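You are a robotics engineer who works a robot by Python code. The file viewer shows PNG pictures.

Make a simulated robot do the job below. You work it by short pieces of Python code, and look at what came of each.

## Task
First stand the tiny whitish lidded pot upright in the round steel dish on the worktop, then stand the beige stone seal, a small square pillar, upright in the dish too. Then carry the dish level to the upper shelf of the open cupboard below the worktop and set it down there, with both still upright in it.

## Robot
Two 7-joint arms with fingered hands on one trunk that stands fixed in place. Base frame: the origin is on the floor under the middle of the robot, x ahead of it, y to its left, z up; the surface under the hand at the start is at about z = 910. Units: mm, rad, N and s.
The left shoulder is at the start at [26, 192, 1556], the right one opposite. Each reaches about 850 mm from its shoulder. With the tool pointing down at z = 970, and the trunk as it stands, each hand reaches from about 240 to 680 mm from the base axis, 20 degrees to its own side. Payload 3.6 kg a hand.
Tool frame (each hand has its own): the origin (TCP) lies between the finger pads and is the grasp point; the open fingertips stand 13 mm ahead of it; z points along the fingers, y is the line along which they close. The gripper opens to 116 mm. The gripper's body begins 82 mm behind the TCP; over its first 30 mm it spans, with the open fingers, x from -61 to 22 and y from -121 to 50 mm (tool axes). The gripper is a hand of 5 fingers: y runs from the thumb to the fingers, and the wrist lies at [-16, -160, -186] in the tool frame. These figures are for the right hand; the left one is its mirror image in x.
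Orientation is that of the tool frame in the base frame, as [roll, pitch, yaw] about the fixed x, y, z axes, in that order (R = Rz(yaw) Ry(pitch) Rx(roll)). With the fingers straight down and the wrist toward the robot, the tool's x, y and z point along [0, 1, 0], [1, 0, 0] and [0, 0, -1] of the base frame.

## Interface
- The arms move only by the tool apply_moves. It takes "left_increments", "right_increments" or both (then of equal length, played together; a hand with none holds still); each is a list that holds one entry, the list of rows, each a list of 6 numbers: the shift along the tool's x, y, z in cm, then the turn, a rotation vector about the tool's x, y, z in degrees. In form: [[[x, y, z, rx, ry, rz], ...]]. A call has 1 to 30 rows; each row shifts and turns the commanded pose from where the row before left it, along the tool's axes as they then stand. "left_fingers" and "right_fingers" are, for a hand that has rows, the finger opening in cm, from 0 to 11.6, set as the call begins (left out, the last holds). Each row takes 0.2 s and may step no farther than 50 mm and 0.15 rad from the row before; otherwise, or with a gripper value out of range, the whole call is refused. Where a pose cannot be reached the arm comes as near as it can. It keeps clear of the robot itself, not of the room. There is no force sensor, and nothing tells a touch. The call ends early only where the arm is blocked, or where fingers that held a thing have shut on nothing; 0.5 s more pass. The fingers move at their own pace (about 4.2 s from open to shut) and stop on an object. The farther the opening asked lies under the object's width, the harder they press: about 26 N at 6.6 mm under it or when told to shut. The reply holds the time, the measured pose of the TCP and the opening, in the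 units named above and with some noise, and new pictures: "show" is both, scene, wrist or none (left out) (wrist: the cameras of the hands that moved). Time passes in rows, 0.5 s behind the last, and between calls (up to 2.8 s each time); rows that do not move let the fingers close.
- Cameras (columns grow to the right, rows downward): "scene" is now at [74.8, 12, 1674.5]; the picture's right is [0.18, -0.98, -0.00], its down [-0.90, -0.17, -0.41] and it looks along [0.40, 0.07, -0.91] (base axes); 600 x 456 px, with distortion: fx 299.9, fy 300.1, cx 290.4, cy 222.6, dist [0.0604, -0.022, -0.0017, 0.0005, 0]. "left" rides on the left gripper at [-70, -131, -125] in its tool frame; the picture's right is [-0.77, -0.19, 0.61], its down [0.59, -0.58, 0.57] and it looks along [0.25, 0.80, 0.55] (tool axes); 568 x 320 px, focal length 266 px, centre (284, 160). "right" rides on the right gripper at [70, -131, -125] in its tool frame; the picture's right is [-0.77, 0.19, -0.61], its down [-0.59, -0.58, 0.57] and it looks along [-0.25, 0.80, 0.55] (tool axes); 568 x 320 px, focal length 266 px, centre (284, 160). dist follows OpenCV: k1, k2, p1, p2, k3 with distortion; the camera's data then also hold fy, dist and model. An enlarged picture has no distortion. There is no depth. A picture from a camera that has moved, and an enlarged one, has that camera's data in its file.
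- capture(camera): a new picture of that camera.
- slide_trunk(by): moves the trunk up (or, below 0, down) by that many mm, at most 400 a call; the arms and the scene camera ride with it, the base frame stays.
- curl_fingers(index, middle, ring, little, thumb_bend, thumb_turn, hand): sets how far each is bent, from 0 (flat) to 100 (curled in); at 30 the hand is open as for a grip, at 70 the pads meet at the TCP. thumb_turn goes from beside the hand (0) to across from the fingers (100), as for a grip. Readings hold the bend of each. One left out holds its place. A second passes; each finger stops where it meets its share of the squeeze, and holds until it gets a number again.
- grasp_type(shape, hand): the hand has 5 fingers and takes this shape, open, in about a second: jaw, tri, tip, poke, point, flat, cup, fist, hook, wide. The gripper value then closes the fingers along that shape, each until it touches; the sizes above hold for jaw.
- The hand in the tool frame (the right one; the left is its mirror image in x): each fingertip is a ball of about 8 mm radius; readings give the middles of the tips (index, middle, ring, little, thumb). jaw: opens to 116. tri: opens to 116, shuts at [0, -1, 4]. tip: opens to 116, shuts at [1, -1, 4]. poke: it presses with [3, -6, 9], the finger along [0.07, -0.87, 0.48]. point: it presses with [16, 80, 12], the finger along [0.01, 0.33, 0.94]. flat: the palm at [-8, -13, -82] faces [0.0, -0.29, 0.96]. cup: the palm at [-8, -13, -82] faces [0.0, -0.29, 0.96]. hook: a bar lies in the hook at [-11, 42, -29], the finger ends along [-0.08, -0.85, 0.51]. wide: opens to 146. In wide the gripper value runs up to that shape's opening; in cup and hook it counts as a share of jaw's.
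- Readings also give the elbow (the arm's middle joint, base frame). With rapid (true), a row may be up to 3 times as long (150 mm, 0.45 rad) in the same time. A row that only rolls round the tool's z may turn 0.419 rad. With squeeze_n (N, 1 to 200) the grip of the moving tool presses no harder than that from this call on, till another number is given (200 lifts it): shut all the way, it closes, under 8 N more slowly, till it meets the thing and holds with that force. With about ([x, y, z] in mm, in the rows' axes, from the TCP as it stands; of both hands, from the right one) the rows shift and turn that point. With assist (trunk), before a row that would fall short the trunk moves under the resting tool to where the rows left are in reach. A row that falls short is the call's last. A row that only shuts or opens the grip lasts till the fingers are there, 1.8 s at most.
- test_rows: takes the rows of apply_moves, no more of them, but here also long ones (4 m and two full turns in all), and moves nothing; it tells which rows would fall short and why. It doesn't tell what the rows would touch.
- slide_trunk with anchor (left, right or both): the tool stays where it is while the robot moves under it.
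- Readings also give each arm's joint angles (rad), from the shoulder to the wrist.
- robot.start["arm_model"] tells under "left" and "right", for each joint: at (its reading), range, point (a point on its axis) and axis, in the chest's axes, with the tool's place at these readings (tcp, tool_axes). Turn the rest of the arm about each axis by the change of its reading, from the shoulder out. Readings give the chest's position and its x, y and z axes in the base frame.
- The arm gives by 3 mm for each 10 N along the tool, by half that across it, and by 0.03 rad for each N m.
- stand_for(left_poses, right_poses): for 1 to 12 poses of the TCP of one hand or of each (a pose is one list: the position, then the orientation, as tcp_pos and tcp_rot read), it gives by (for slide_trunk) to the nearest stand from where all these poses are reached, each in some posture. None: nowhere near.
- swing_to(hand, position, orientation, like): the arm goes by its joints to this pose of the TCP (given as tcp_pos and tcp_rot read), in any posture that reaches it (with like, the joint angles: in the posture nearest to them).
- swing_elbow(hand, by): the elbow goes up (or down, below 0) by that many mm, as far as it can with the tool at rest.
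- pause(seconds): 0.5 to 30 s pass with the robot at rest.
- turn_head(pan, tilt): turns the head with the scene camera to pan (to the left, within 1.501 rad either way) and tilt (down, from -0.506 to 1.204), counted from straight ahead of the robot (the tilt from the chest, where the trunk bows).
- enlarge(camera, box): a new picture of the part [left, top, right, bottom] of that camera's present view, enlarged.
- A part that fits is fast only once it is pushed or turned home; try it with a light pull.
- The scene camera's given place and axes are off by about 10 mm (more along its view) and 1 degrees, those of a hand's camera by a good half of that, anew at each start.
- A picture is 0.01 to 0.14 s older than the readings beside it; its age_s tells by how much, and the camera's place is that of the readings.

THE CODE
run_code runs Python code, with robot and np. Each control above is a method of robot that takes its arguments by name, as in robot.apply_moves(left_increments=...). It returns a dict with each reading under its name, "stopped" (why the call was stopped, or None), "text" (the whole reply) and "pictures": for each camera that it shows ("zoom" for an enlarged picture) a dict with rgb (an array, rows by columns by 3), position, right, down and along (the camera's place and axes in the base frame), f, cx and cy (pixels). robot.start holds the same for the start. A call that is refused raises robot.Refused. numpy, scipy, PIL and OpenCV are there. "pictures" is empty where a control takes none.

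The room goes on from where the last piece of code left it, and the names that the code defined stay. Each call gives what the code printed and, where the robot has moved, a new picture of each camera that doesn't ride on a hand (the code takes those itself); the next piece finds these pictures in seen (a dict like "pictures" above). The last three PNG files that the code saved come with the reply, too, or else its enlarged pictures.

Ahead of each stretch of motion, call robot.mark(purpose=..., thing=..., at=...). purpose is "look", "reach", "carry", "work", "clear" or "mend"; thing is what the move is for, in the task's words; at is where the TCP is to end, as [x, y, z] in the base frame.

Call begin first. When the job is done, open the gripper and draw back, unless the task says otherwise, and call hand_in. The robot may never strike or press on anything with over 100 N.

Request:
begin()

```text
The code runs in /workdir/runs/start0.
t: 0.0
left_tcp_pos: [563.6, 208.8, 1215.7]
left_tcp_rot: [3.141, 0.0, 1.57]
left_grip_width: 116.0
left_shape: jaw
left_bend: [30.0, 30.0, 30.0, 30.0, 30.0, 98.0]
left_fingertips: [[-9.1, 64.7, 4.7], [10.2, 65.6, 4.6], [28.4, 66.4, 0.5], [43.9, 65.8, -19.3], [-0.1, -66.9, 4.2]]
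left_joint angles: [0.314, 0.466, -0.188, 1.857, 0.248, -1.25, 0.4]
left_elbow: [148.4, 321.7, 1300.7]
right_tcp_pos: [515.4, -222.2, 1215.1]
right_tcp_rot: [-3.141, 0.0, 1.571]
right_grip_width: 115.8
right_shape: jaw
right_bend: [30.0, 30.0, 30.0, 30.0, 30.0, 98.0]
right_fingertips: [[8.9, 65.8, 5.0], [-10.0, 66.4, 4.1], [-28.9, 66.1, -0.2], [-44.0, 66.0, -19.9], [0.6, -67.1, 4.3]]
right_joint angles: [0.18, 0.483, -0.141, 2.023, 0.257, -1.286, 0.384]
right_elbow: [105.8, -331.7, 1287.4]
trunk travel left (down, up): [-748.0, 15.0]
chest position: [0.9, 0.5, 1555.2]
chest axes: [[1.0, 0.0, 0.0002], [0.0, 1.0, 0.0], [-0.0002, 0.0, 1.0]]
head pan, tilt: [0.183, 1.15]
at 0 s; pictures: scene
```

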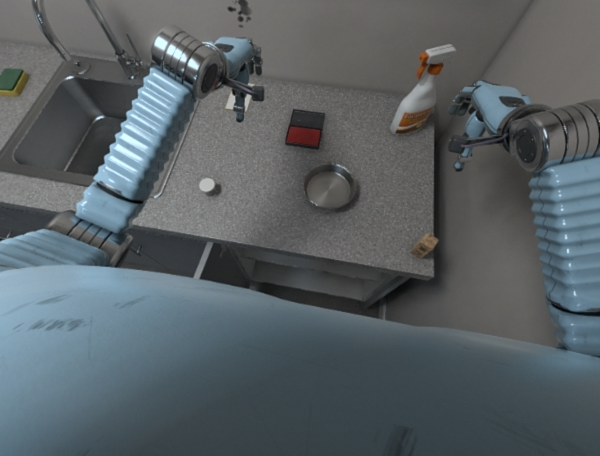

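```python
print(robot.start.keys())
print(robot.start['text'])
import json
print(robot.start['arm_model'])
from PIL import Image
p=robot.start['pictures']['scene']
print({k:v for k,v in p.items() if k!='rgb'})
r=robot.capture(camera='scene')
Image.fromarray(r['pictures']['scene']['rgb']).resize((1500,1140),Image.LANCZOS).save('a.png')
for n,b in (('b',[170,150,250,210]),('c',[390,215,470,275])):
    z=robot.enlarge(camera='scene',box=b)
    pz=z['pictures']['zoom']
    print({k:v for k,v in pz.items() if k!='rgb'},pz['rgb'].shape)
    Image.fromarray(pz['rgb']).save(n+'.png')
```

```text
dict_keys(['stopped', 'text', 't', 'left_tcp_pos', 'left_tcp_rot', 'left_grip_width', 'left_shape', 'left_bend', 'left_fingertips', 'left_joint angles', 'left_elbow', 'right_tcp_pos', 'right_tcp_rot', 'right_grip_width', 'right_shape', 'right_bend', 'right_fingertips', 'right_joint angles', 'right_elbow', 'trunk travel left (down, up)', 'chest position', 'chest axes', 'head pan, tilt', 'pictures', 'arm_model'])
t: 0.0
left_tcp_pos: [563.6, 208.8, 1215.7]
left_tcp_rot: [3.141, 0.0, 1.57]
left_grip_width: 116.0
left_shape: jaw
left_bend: [30.0, 30.0, 30.0, 30.0, 30.0, 98.0]
left_fingertips: [[-9.1, 64.7, 4.7], [10.2, 65.6, 4.6], [28.4, 66.4, 0.5], [43.9, 65.8, -19.3], [-0.1, -66.9, 4.2]]
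left_joint angles: [0.314, 0.466, -0.188, 1.857, 0.248, -1.25, 0.4]
left_elbow: [148.4, 321.7, 1300.7]
right_tcp_pos: [515.4, -222.2, 1215.1]
right_tcp_rot: [-3.141, 0.0, 1.571]
right_grip_width: 115.8
right_shape: jaw
right_bend: [30.0, 30.0, 30.0, 30.0, 30.0, 98.0]
right_fingertips: [[8.9, 65.8, 5.0], [-10.0, 66.4, 4.1], [-28.9, 66.1, -0.2], [-44.0, 66.0, -19.9], [0.6, -67.1, 4.3]]
right_joint angles: [0.18, 0.483, -0.141, 2.023, 0.257, -1.286, 0.384]
right_elbow: [105.8, -331.7, 1287.4]
trunk travel left (down, up): [-748.0, 15.0]
chest position: [0.9, 0.5, 1555.2]
chest axes: [[1.0, 0.0, 0.0002], [0.0, 1.0, 0.0], [-0.0002, 0.0, 1.0]]
head pan, tilt: [0.183, 1.15]
{'left': {'at': [0.31346, 0.46635, -0.18832, 1.8572, 0.24749, -1.24931, 0.40038], 'range': [[-1.15192, 2.96706], [-0.40143, 2.56563], [-2.56563, 2.56563], [0.03491, 2.51327], [-2.86234, 2.86234], [-2.00713, 2.00713], [-3.00197, 3.00197]], 'point': [[19.6, 124.6, 0.1], [25.8, 192.3, 1.1], [54.3, 233.1, -78.2], [148.3, 320.7, -257.3], [240.1, 296.7, -238.9], [400.6, 224.2, -153.2], [441.5, 224.2, -190.0]], 'axis': [[0.0001, -0.9553, -0.2955], [0.9512, -0.0911, 0.2948], [-0.3043, -0.4354, 0.8473], [-0.1279, -0.8627, -0.4892], [-0.8195, 0.3698, -0.4378], [-0.2608, -0.9209, -0.2896], [-0.743, 0.0, 0.6693]], 'slides': [False, False, False, False, False, False, False], 'tcp': [560.7, 208.0, -339.5], 'tool_axes': [[0.0, 1.0, 0.0], [1.0, 0.0, -0.0002], [-0.0002, 0.0, -1.0]]}, 'right': {'at': [0.17977, 0.48276, -0.1412, 2.02249, 0.25569, -1.28701, 0.38432], 'range': [[-1.15192, 2.96706], [-0.40143, 2.56563], [-2.56563, 2.56563], [0.03491, 2.51327], [-2.86234, 2.86234], [-2.00713, 2.00713], [-3.00197, 3.00197]], 'point': [[19.6, -124.6, 0.1], [23.2, -192.5, 0.4], [39.7, -235.5, -81.0], [106.7, -330.7, -268.1], [197.8,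 -307.3, -246.0], [355.2, -236.8, -153.2], [396.1, -236.8, -190.0]], 'axis': [[-0.0001, -0.9553, 0.2955], [-0.9838, -0.0528, -0.171], [0.176, -0.4595, -0.8706], [0.1062, -0.8703, 0.4809], [0.8037, 0.3599, 0.4739], [0.2509, -0.9271, 0.2786], [0.7431, 0.0, -0.6692]], 'slides': [False, False, False, False, False, False, False], 'tcp': [515.3, -220.6, -339.5], 'tool_axes': [[0.0001, 1.0, 0.0], [1.0, -0.0001, -0.0001], [-0.0001, 0.0, -1.0]]}}
{'position': array([  74.8,   12. , 1674.5]), 'right': array([ 1.818e-01, -9.833e-01, -1.000e-04]), 'down': array([-0.8976, -0.1659, -0.4083]), 'along': array([ 0.4015,  0.0743, -0.9128]), 'f': 299.9, 'cx': 290.4, 'cy': 222.6, 'fy': 300.1, 'dist': array([ 0.0604, -0.022 , -0.0017,  0.0005,  0.    ]), 'model': 'radial', 'age_s': 0.035}
{'position': array([  74.8,   12. , 1674.5]), 'right': array([ 1.818e-01, -9.833e-01, -1.000e-04]), 'down': array([-0.8976, -0.1659, -0.4083]), 'along': array([ 0.4015,  0.0743, -0.9128]), 'f': 2272.7, 'cx': 904.4, 'cy': 547.0, 'age_s': 0.035} (453, 600, 3)
{'position': array([  74.8,   12. , 1674.5]), 'right': array([ 1.818e-01, -9.833e-01, -1.000e-04]), 'down': array([-0.8976, -0.1659, -0.4083]), 'along': array([ 0.4015,  0.0743, -0.9128]), 'f': 2281.8, 'cx': -746.5, 'cy': 57.0, 'age_s': 0.035} (453, 600, 3)
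at 0 s; pictures: a.png, b.png, c.png
```

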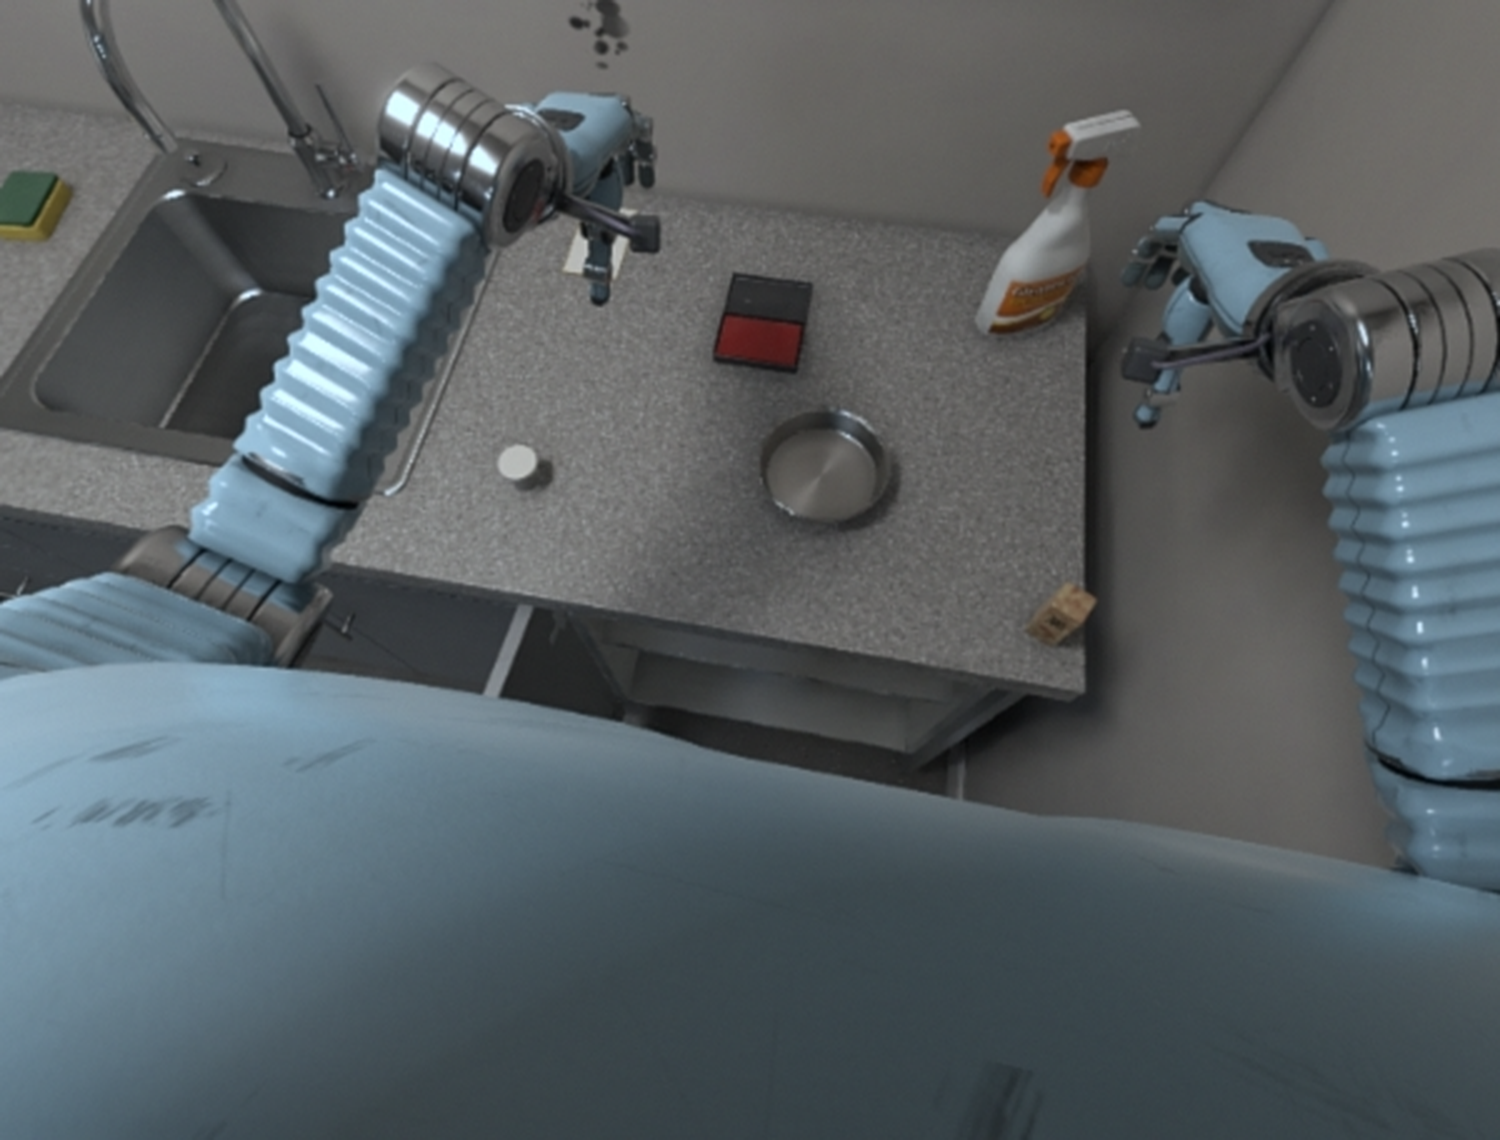

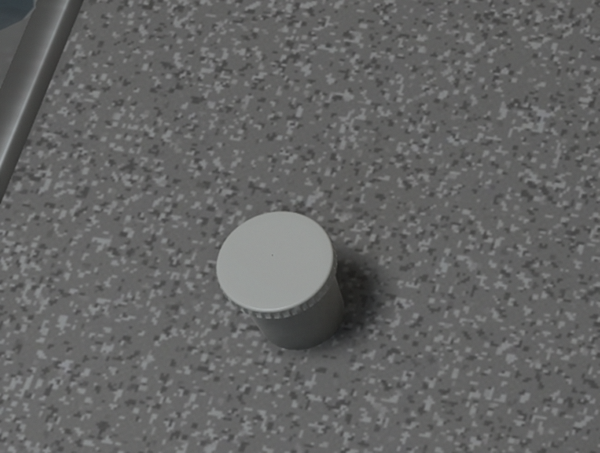

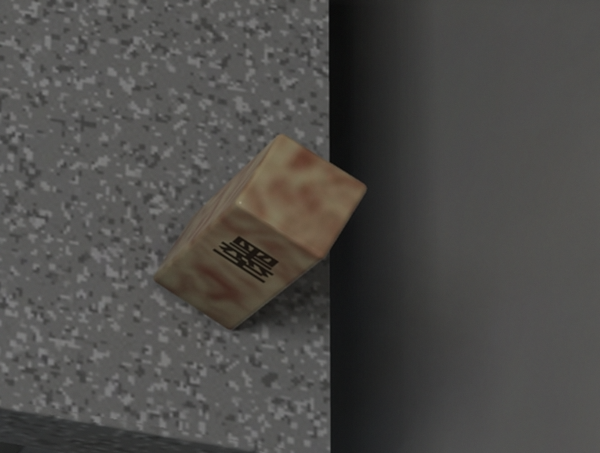

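```python
import cv2
from scipy.spatial.transform import Rotation as Rot
def ray(p,u,v):
    if 'dist' in p and p.get('dist') is not None:
        K=np.array([[p['f'],0,p['cx']],[0,p.get('fy',p['f']),p['cy']],[0,0,1]])
        x,y=cv2.undistortPoints(np.array([[[u,v]]],float),K,np.array(p['dist']))[0,0]
    else:
        x=(u-p['cx'])/p['f'];y=(v-p['cy'])/p['f']
    d=np.array(p['along'])+x*np.array(p['right'])+y*np.array(p['down'])
    return np.array(p['position'],float),d/np.linalg.norm(d)
def onz(p,u,v,z):
    o,d=ray(p,u,v);return o+d*(z-o[2])/d[2]
def onx(p,u,v,x):
    o,d=ray(p,u,v);return o+d*(x-o[0])/d[0]
def proj(p,P):
    q=np.array(P,float)-p['position'];x=q@p['right']/(q@p['along']);y=q@p['down']/(q@p['along'])
    if p.get('dist') is not None:
        k1,k2,p1,p2,k3=p['dist'];r2=x*x+y*y;s=1+k1*r2+k2*r2*r2
        x,y=x*s+2*p1*x*y+p2*(r2+2*x*x),y*s+p1*(r2+2*y*y)+2*p2*x*y
    return np.array([p['cx']+p['f']*x,p['cy']+p.get('fy',p['f'])*y])
def tri(rs):
    A=np.zeros((3,3));b=np.zeros(3)
    for o,d in rs:
        M=np.eye(3)-np.outer(d,d);A+=M;b+=M@o
    P=np.linalg.solve(A,b)
    return P,[np.linalg.norm(np.cross(P-o,d)) for o,d in rs]
Z={}
def zoom(n,cam,box):
    z=robot.enlarge(camera=cam,box=box)['pictures']['zoom'];Z[n]=z
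    Image.fromarray(z['rgb']).save(n+'.png');return z
def cap(n,cam,s=2):
    z=robot.capture(camera=cam)['pictures'][cam];Z[n]=z
    im=Image.fromarray(z['rgb']);im.resize((im.width*s,im.height*s),Image.LANCZOS).save(n+'.png');return z
zoom('pot0','scene',[170,150,250,210]);zoom('seal0','scene',[390,215,470,275])
cap('s0','scene')
zoom('dish0','scene',[290,155,370,215])
cap('l0','left');cap('r0','right')
np.set_printoptions(precision=1,suppress=True)
print(onz(Z['pot0'],300,310,910),onz(Z['s0'],331,190,910))
for uv in [(155,280),(233,331)]: print(onz(Z['seal0'],*uv,910))
for uv in [(433,276),(140,226),(434,110)]: print(onz(Z['s0'],*uv,910))
```

```text
[467.3 322.2 910. ] [535.4 -23.7 910. ]
[ 384.2 -253.1  910. ]
[ 370.3 -280.3  910. ]
[ 330.1 -311.   910. ]
[325.7 478.  910. ]
[ 892.8 -314.7  910. ]
at 0 s; pictures: dish0.png, l0.png, r0.png
```

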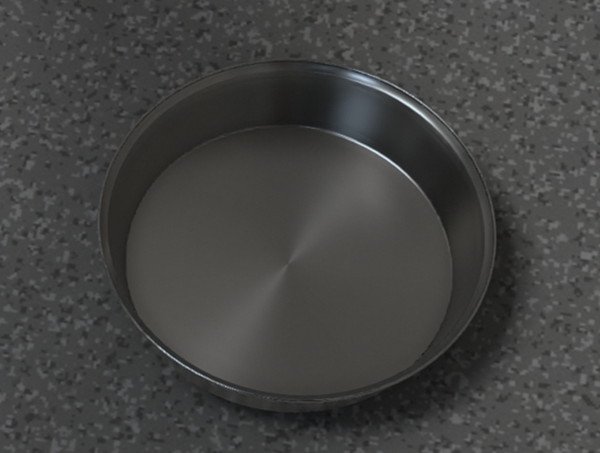

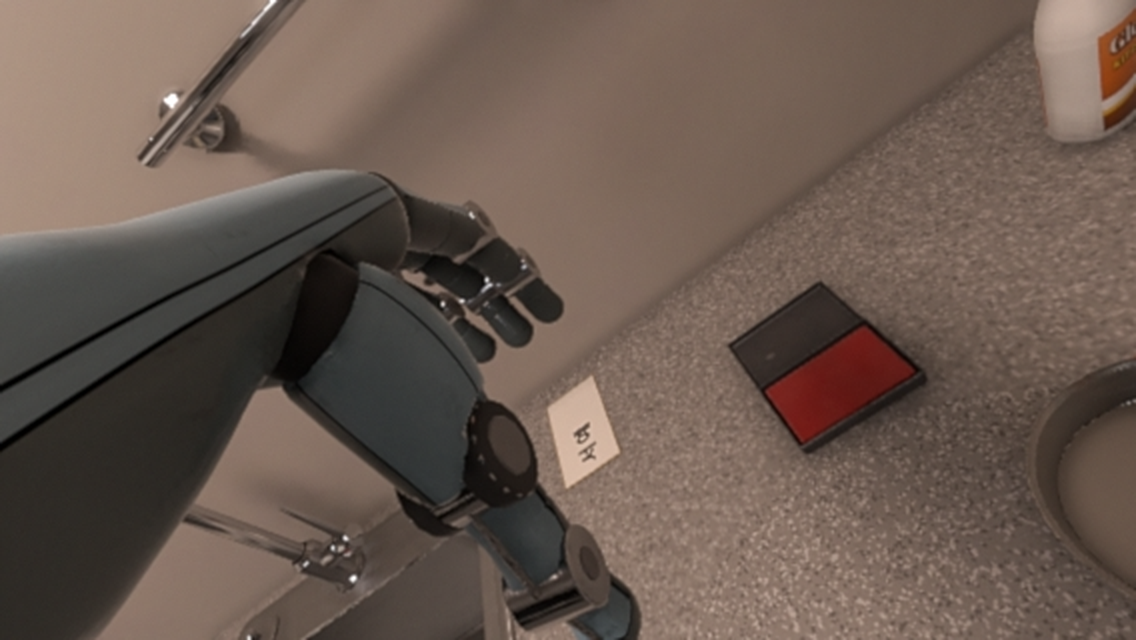

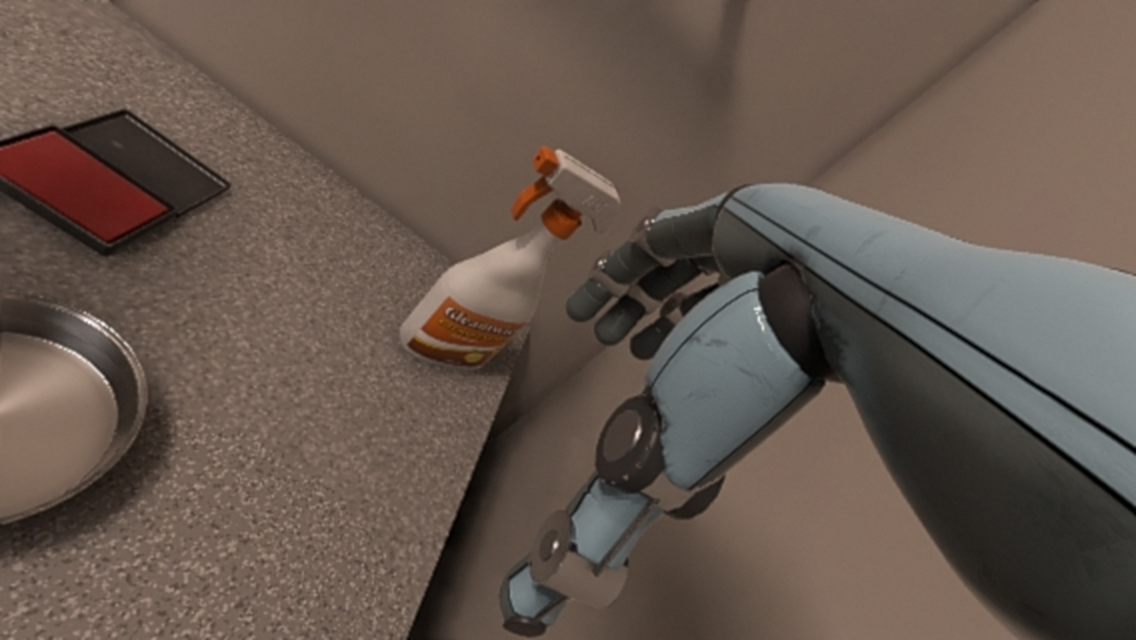

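```python
def bright(n,g=0.6,s=2):
    a=Z[n]['rgb'].astype(float)/255
    a=(a/np.percentile(a,99.5)).clip(0,1)**g
    im=Image.fromarray((a*255).astype(np.uint8));im.resize((int(im.width*s),int(im.height*s)),Image.LANCZOS).save(n+'.png')
zoom('cup0','scene',[180,190,450,380]);bright('cup0')
zoom('cup1','scene',[185,225,295,308]);bright('cup1')
zoom('cup2','scene',[335,250,445,333]);bright('cup2')
```

```text
at 0 s; pictures: cup0.png, cup1.png, cup2.png
```

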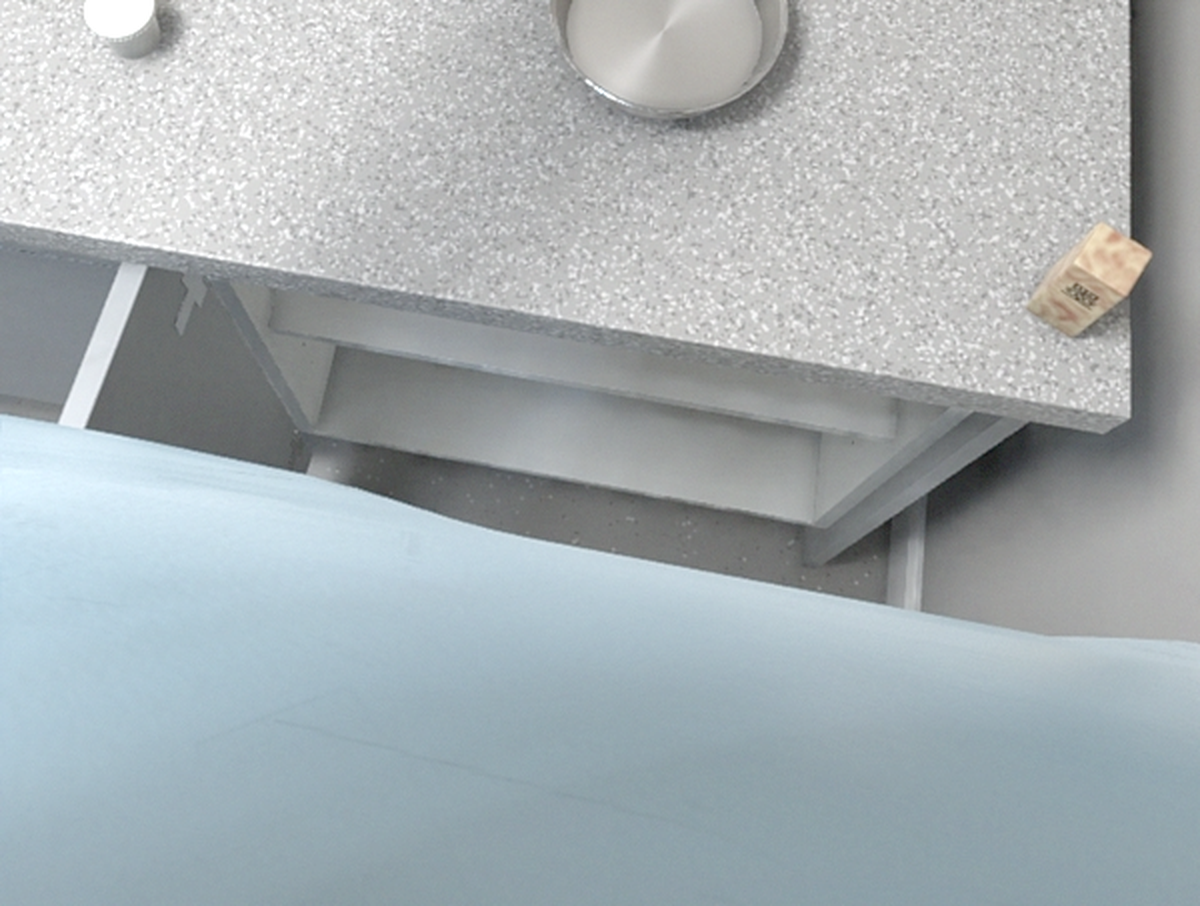

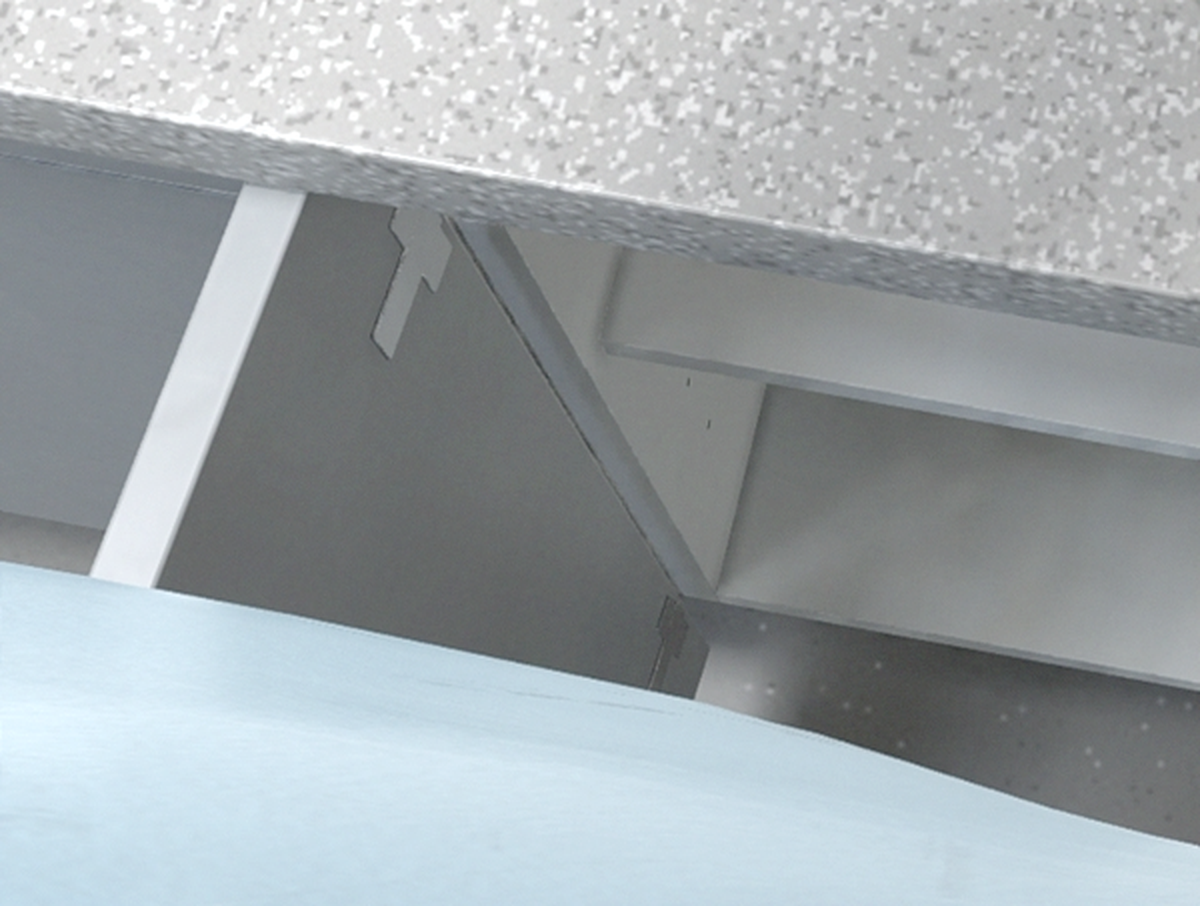

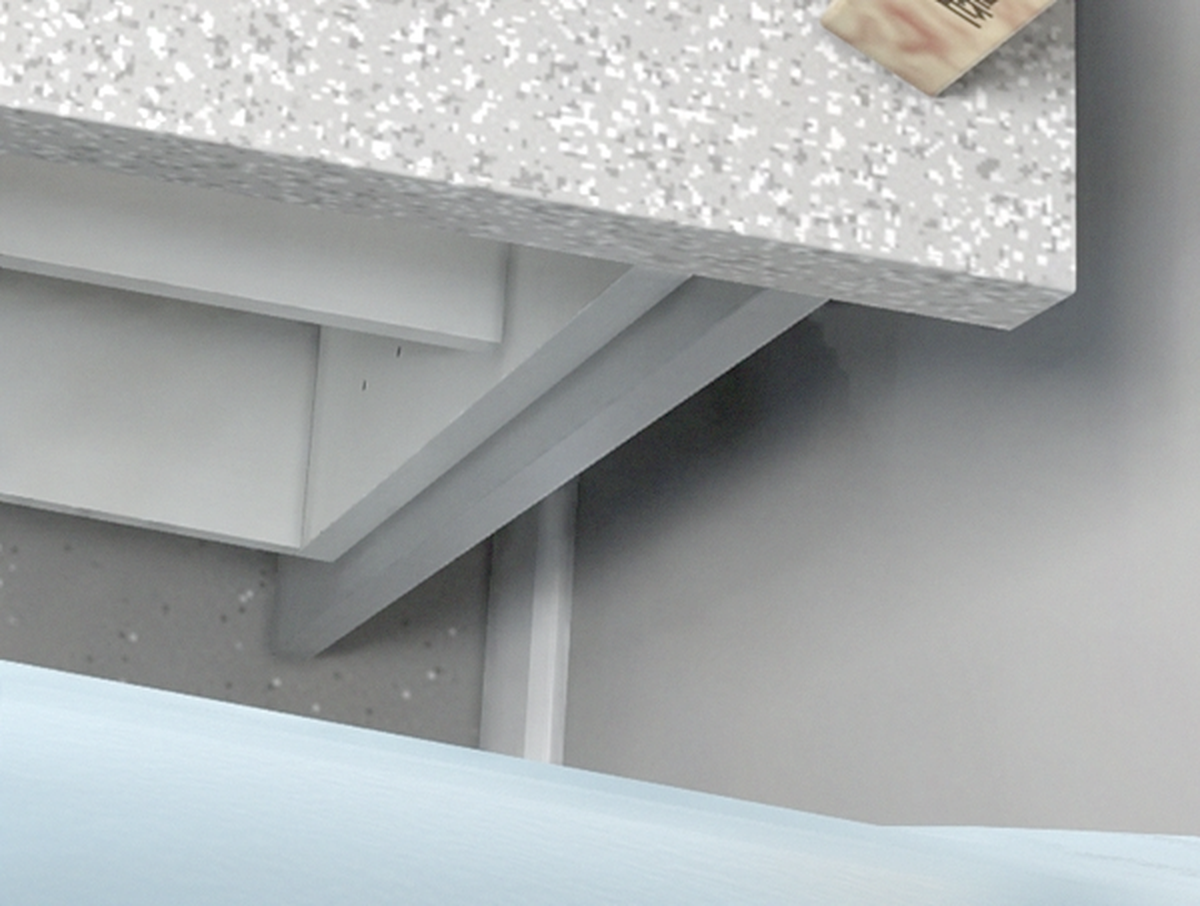

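```python
c1,c2=Z['cup1'],Z['cup2']
def ony(p,u,v,y):
    o,d=ray(p,u,v);return o+d*(y-o[1])/d[1]
print('corner top',onz(c2,1075/2,291/2,910))
print('corner bot',onx(c2,1011/2,329/2,330))
print('end panel foot',onz(c2,316/2,656/2,0),onz(c2,280/2,650/2,0))
print('skirting',onz(c2,481/2,745/2,0),onz(c2,492/2,535/2,0))
for x in (350,360,370,380):
    print(x,'right side inner', onx(c2,303/2,546/2,x),onx(c2,634/2,265/2,x),'left inner',onx(c1,718/2,597/2,x),onx(c1,503/2,226/2,x))
print('door top',onz(c1,305/2,194/2,870),onz(c1,156/2,588/2,870),onz(c1,90/2,576/2,870))
for y in (-230,-240,-250):print('shelf r',ony(c2,500/2,342/2,y))
for y in (290,300,310,320):print('shelf l',ony(c1,607/2,343/2,y))
for z in (450,500,550,600):print(z,onz(c2,500/2,342/2,z),onz(c1,607/2,343/2,z))
```

```text
corner top [ 328.3 -313.1  910. ]
corner bot [ 330.  -315.7  866.9]
end panel foot [ 376.5 -331.1    0. ] [ 376.1 -313.5    0. ]
skirting [ 349.  -413.7    0. ] [ 451.2 -412.6    0. ]
350 right side inner [ 350.  -246.4  372. ] [ 350.  -242.5  801.2] left inner [350.  239.7 361.2] [350.  248.1 799.2]
360 right side inner [ 360.  -255.8  324.7] [ 360.  -251.8  769.5] left inner [360.  248.  313.4] [360.  256.7 767.4]
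370 right side inner [ 370.  -265.2  277.3] [ 370.  -261.   737.8] left inner [370.  256.3 265.7] [370.  265.3 735.6]
380 right side inner [ 380.  -274.6  230. ] [ 380.  -270.3  706. ] left inner [380.  264.6 218. ] [380.  273.9 703.8]
door top [326.9 282.  870. ] [220.3 288.7 870. ] [220.2 305.7 870. ]
shelf r [ 346.8 -230.   715.4]
shelf r [ 358.  -240.   675.8]
shelf r [ 369.2 -250.   636.1]
shelf l [420.5 290.  450.3]
shelf l [432.9 300.  406.2]
shelf l [445.3 310.  362.2]
shelf l [457.8 320.  318.2]
450 [ 422. -297.  450.] [420.5 290.1 450. ]
500 [ 407.8 -284.3  500. ] [406.4 278.7 500. ]
550 [ 393.7 -271.7  550. ] [392.3 267.4 550. ]
600 [ 379.5 -259.1  600. ] [378.2 256.  600. ]
at 0 s; pictures: none, as the robot has not moved
```

```python
zoom('h1','scene',[425,70,565,176]);bright('h1',0.7)
zoom('h2','right',[220,70,440,320]);bright('h2',0.7)
zoom('h3','left',[120,70,340,320]);bright('h3',0.7)
print(Z['h2']['rgb'].shape)
```

```text
(320, 568, 3)
at 0 s; pictures: h1.png, h2.png, h3.png
```

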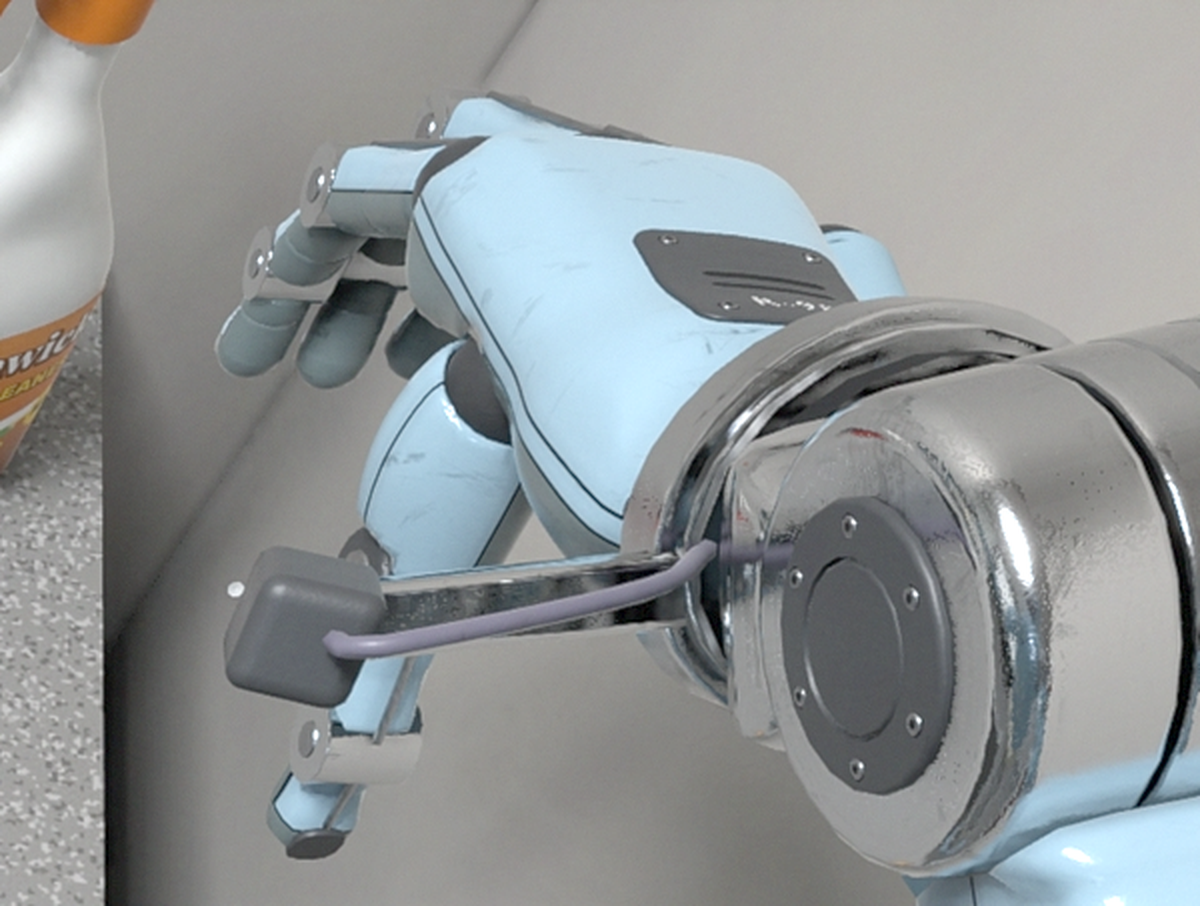

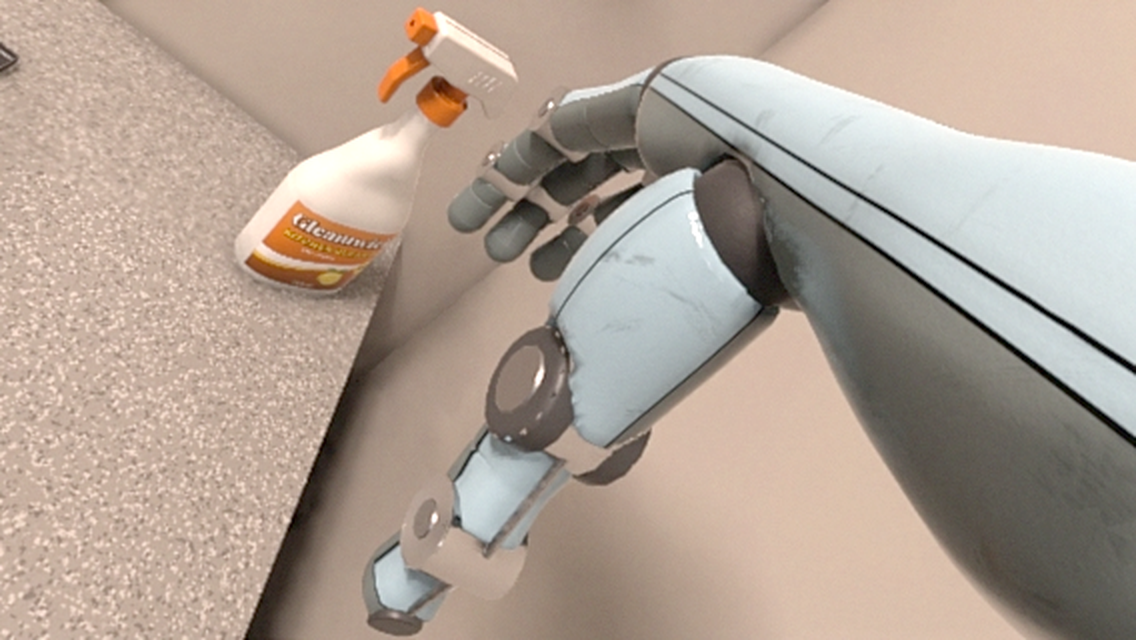

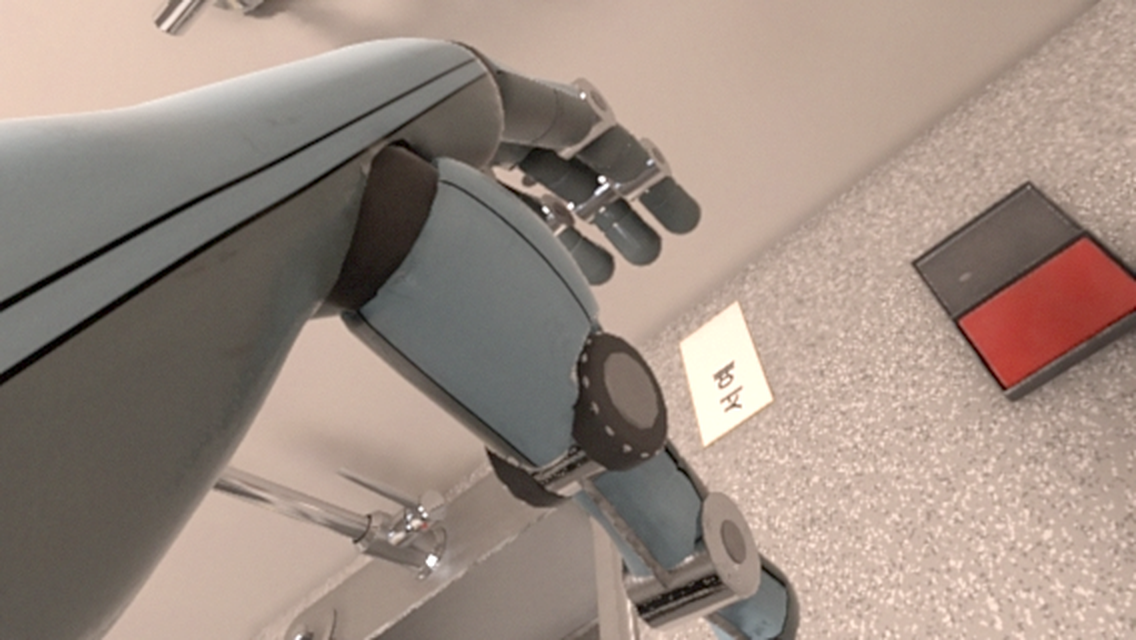

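```python
from PIL import ImageDraw
S=robot.capture(camera='scene')
print(S.keys())
def Rm(rpy):return Rot.from_euler('xyz',rpy).as_matrix()
def tips(st,h):
    return np.array(st[h+'_tcp_pos'])+np.array(st[h+'_fingertips'])@Rm(st[h+'_tcp_rot']).T
def overlay(n,pts,rad=8,s=2,g=0.7,p=None,lines=None):
    p=p or Z[n]
    a=p['rgb'].astype(float)/255
    a=(a/np.percentile(a,99.5)).clip(0,1)**g
    im=Image.fromarray((a*255).astype(np.uint8));im=im.resize((im.width*s,im.height*s),Image.LANCZOS)
    d=ImageDraw.Draw(im)
    for P in pts:
        u=(proj(p,P)+0.5)*s;r=rad*p['f']/((P-p['position'])@p['along'])*s
        if r>0:d.ellipse([u[0]-r,u[1]-r,u[0]+r,u[1]+r],outline=(255,0,0))
    for L in (lines or []):
        d.line([tuple((proj(p,P)+0.5)*s) for P in L if (P-p['position'])@p['along']>10],fill=(0,255,0))
    im.save(n+'.png');return im
st0=robot.start
zoom('t1','scene',[425,90,505,175]);a=overlay('t1',tips(st0,'right'))
zoom('t2','scene',[215,50,295,125]);b=overlay('t2',tips(st0,'left'))
zoom('t3','right',[265,125,355,185]);c=overlay('t3',tips(st0,'right'))
zoom('t4','left',[213,125,303,185]);d=overlay('t4',tips(st0,'left'))
im=Image.new('RGB',(1136,1280));im.paste(c,(0,0));im.paste(d,(0,640));
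a.save('t1.png');b.save('t2.png');im.save('t5.png')
import os;os.remove('t3.png');os.remove('t4.png')
```

```text
dict_keys(['stopped', 'text', 'taken', 'pictures'])
at 0 s; pictures: t1.png, t2.png, t5.png
```

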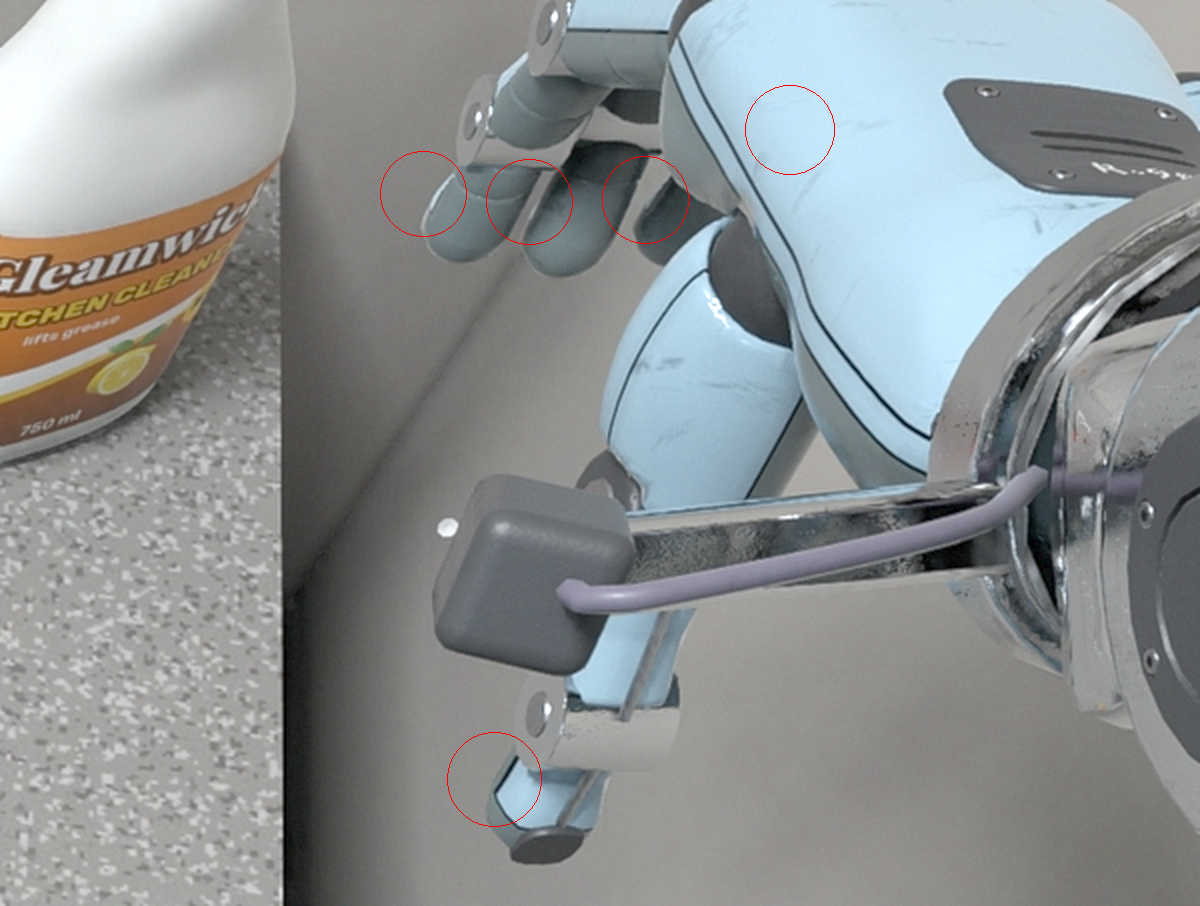

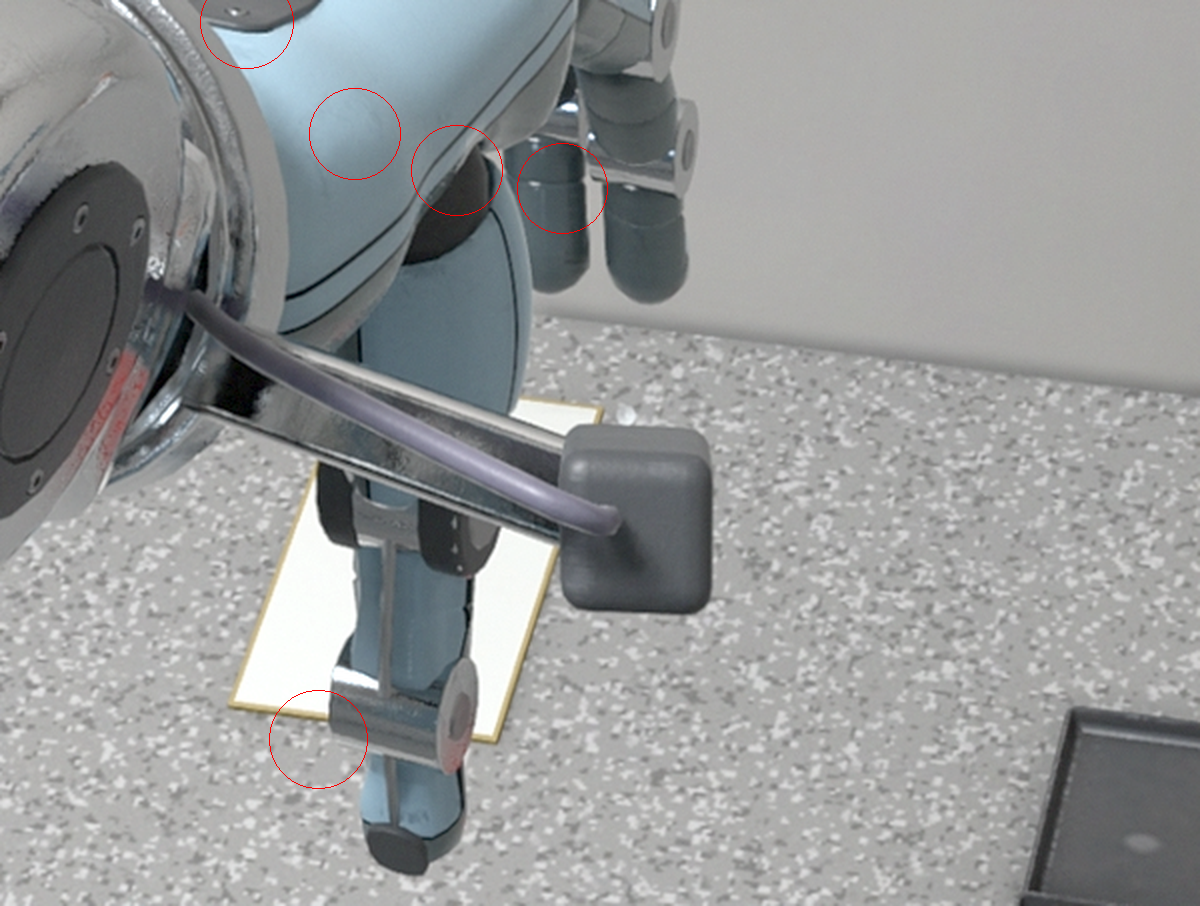

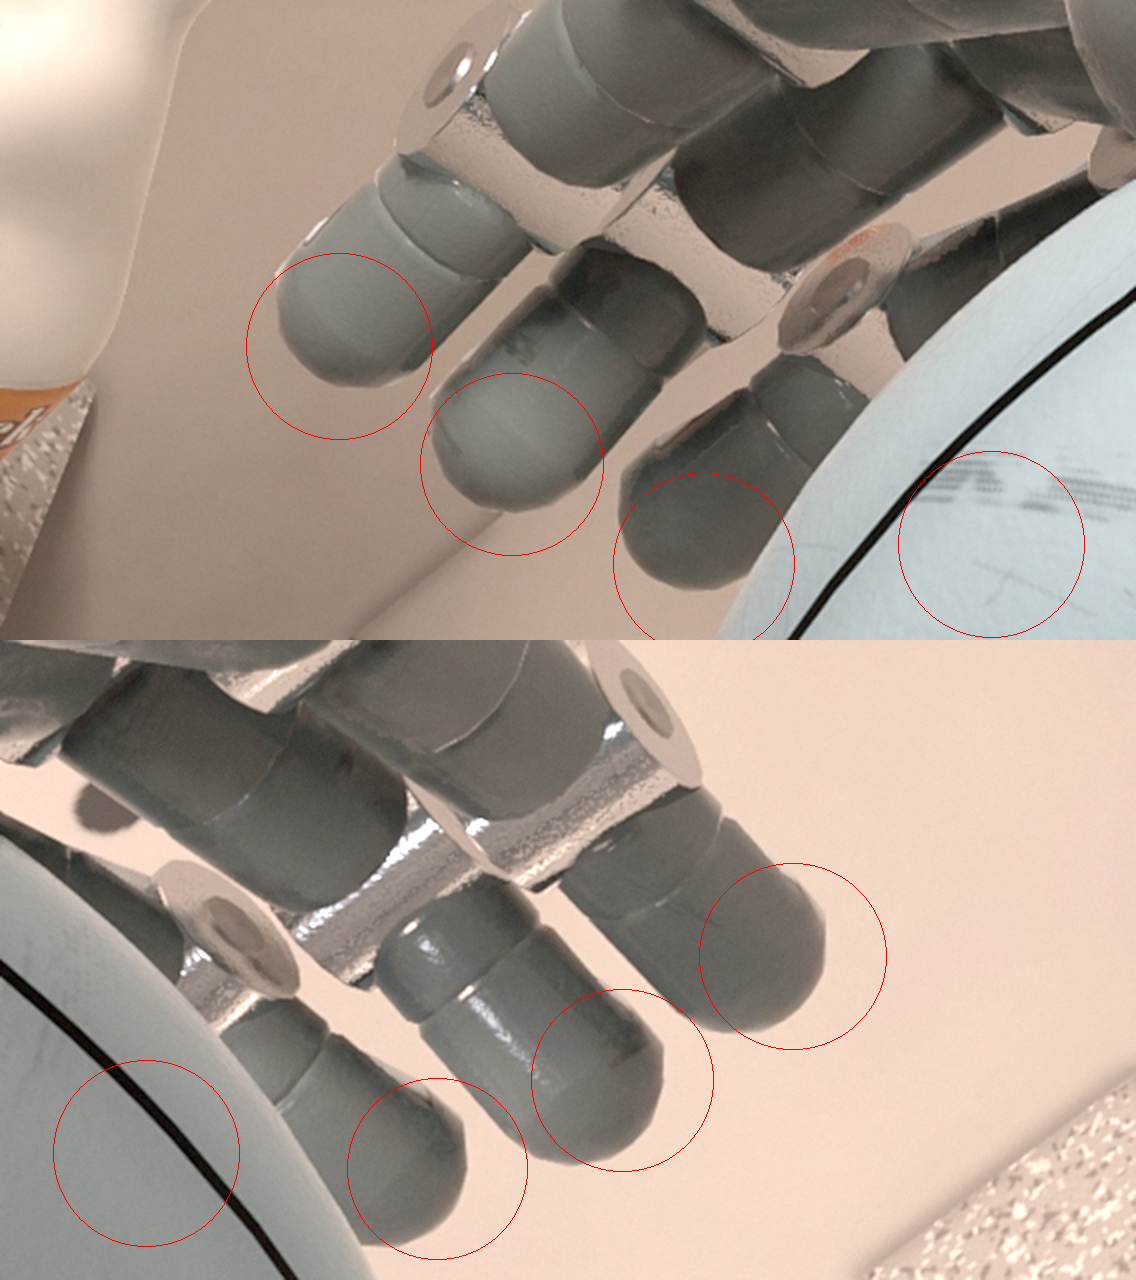

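```python
def zq(cam,box):
    z=robot.enlarge(camera=cam,box=[int(b) for b in box])['pictures']['zoom'];z['cam']=cam;return z
for n in Z: Z[n]['cam']={'l0':'left','h3':'left','t4':'left','r0':'right','h2':'right','t3':'right'}.get(n,'scene')
SM=[zq('scene',[x,y,x+100,y+76]) for x in (160,250,340) for y in (80,145,205)]
LM=[zq('left',[x,y,x+160,y+90]) for x,y in ((310,230),(408,230),(310,150),(408,140),(408,60))]
RM=[zq('right',[x,y,x+160,y+90]) for x,y in ((0,230),(80,230),(70,150),(0,70),(80,80),(0,0))]
def projN(p,P):
    q=P-p['position'];w=q@p['along']
    x=q@p['right']/w;y=q@p['down']/w
    if p.get('dist') is not None:
        k1,k2,p1,p2,k3=p['dist'];r2=x*x+y*y;s=1+k1*r2+k2*r2*r2
        x,y=x*s+2*p1*x*y+p2*(r2+2*x*x),y*s+p1*(r2+2*y*y)+2*p2*x*y
    return np.stack([p['cx']+p['f']*x,p['cy']+p.get('fy',p['f'])*y],-1),w
X0,X1,Y0,Y1=320,920,-330,450
def rect(ps,z=910,res=1.0,b=None):
    x0,x1,y0,y1=b or (X0,X1,Y0,Y1)
    xs=np.arange(x1,x0,-res);ys=np.arange(y1,y0,-res)
    G=np.stack([*np.meshgrid(xs,ys,indexing='ij'),np.full((len(xs),len(ys)),float(z))],-1)
    out=np.zeros(G.shape[:2]+(3,),np.uint8);idx=-np.ones(G.shape[:2],int)
    for i,p in enumerate(ps):
        uv,w=projN(p,G);h,wd=p['rgb'].shape[:2]
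        m=(w>0)&(uv[...,0]>1)&(uv[...,0]<wd-2)&(uv[...,1]>1)&(uv[...,1]<h-2)
        if not m.any():continue
        sc=p['f']/np.median(w[m])*res
        src=cv2.GaussianBlur(p['rgb'],(0,0),max(0.3,sc*0.4))
        r=cv2.remap(src,uv[...,0].astype(np.float32),uv[...,1].astype(np.float32),cv2.INTER_LINEAR)
        out[m]=r[m];idx[m]=i
    return out,idx,G
a,ia,G=rect(SM);b,ib,_=rect(LM);c,ic,_=rect(RM)
Image.fromarray(np.vstack([a,b,c])).save('rect.png')
```

```text
at 0 s; pictures: rect.png
```

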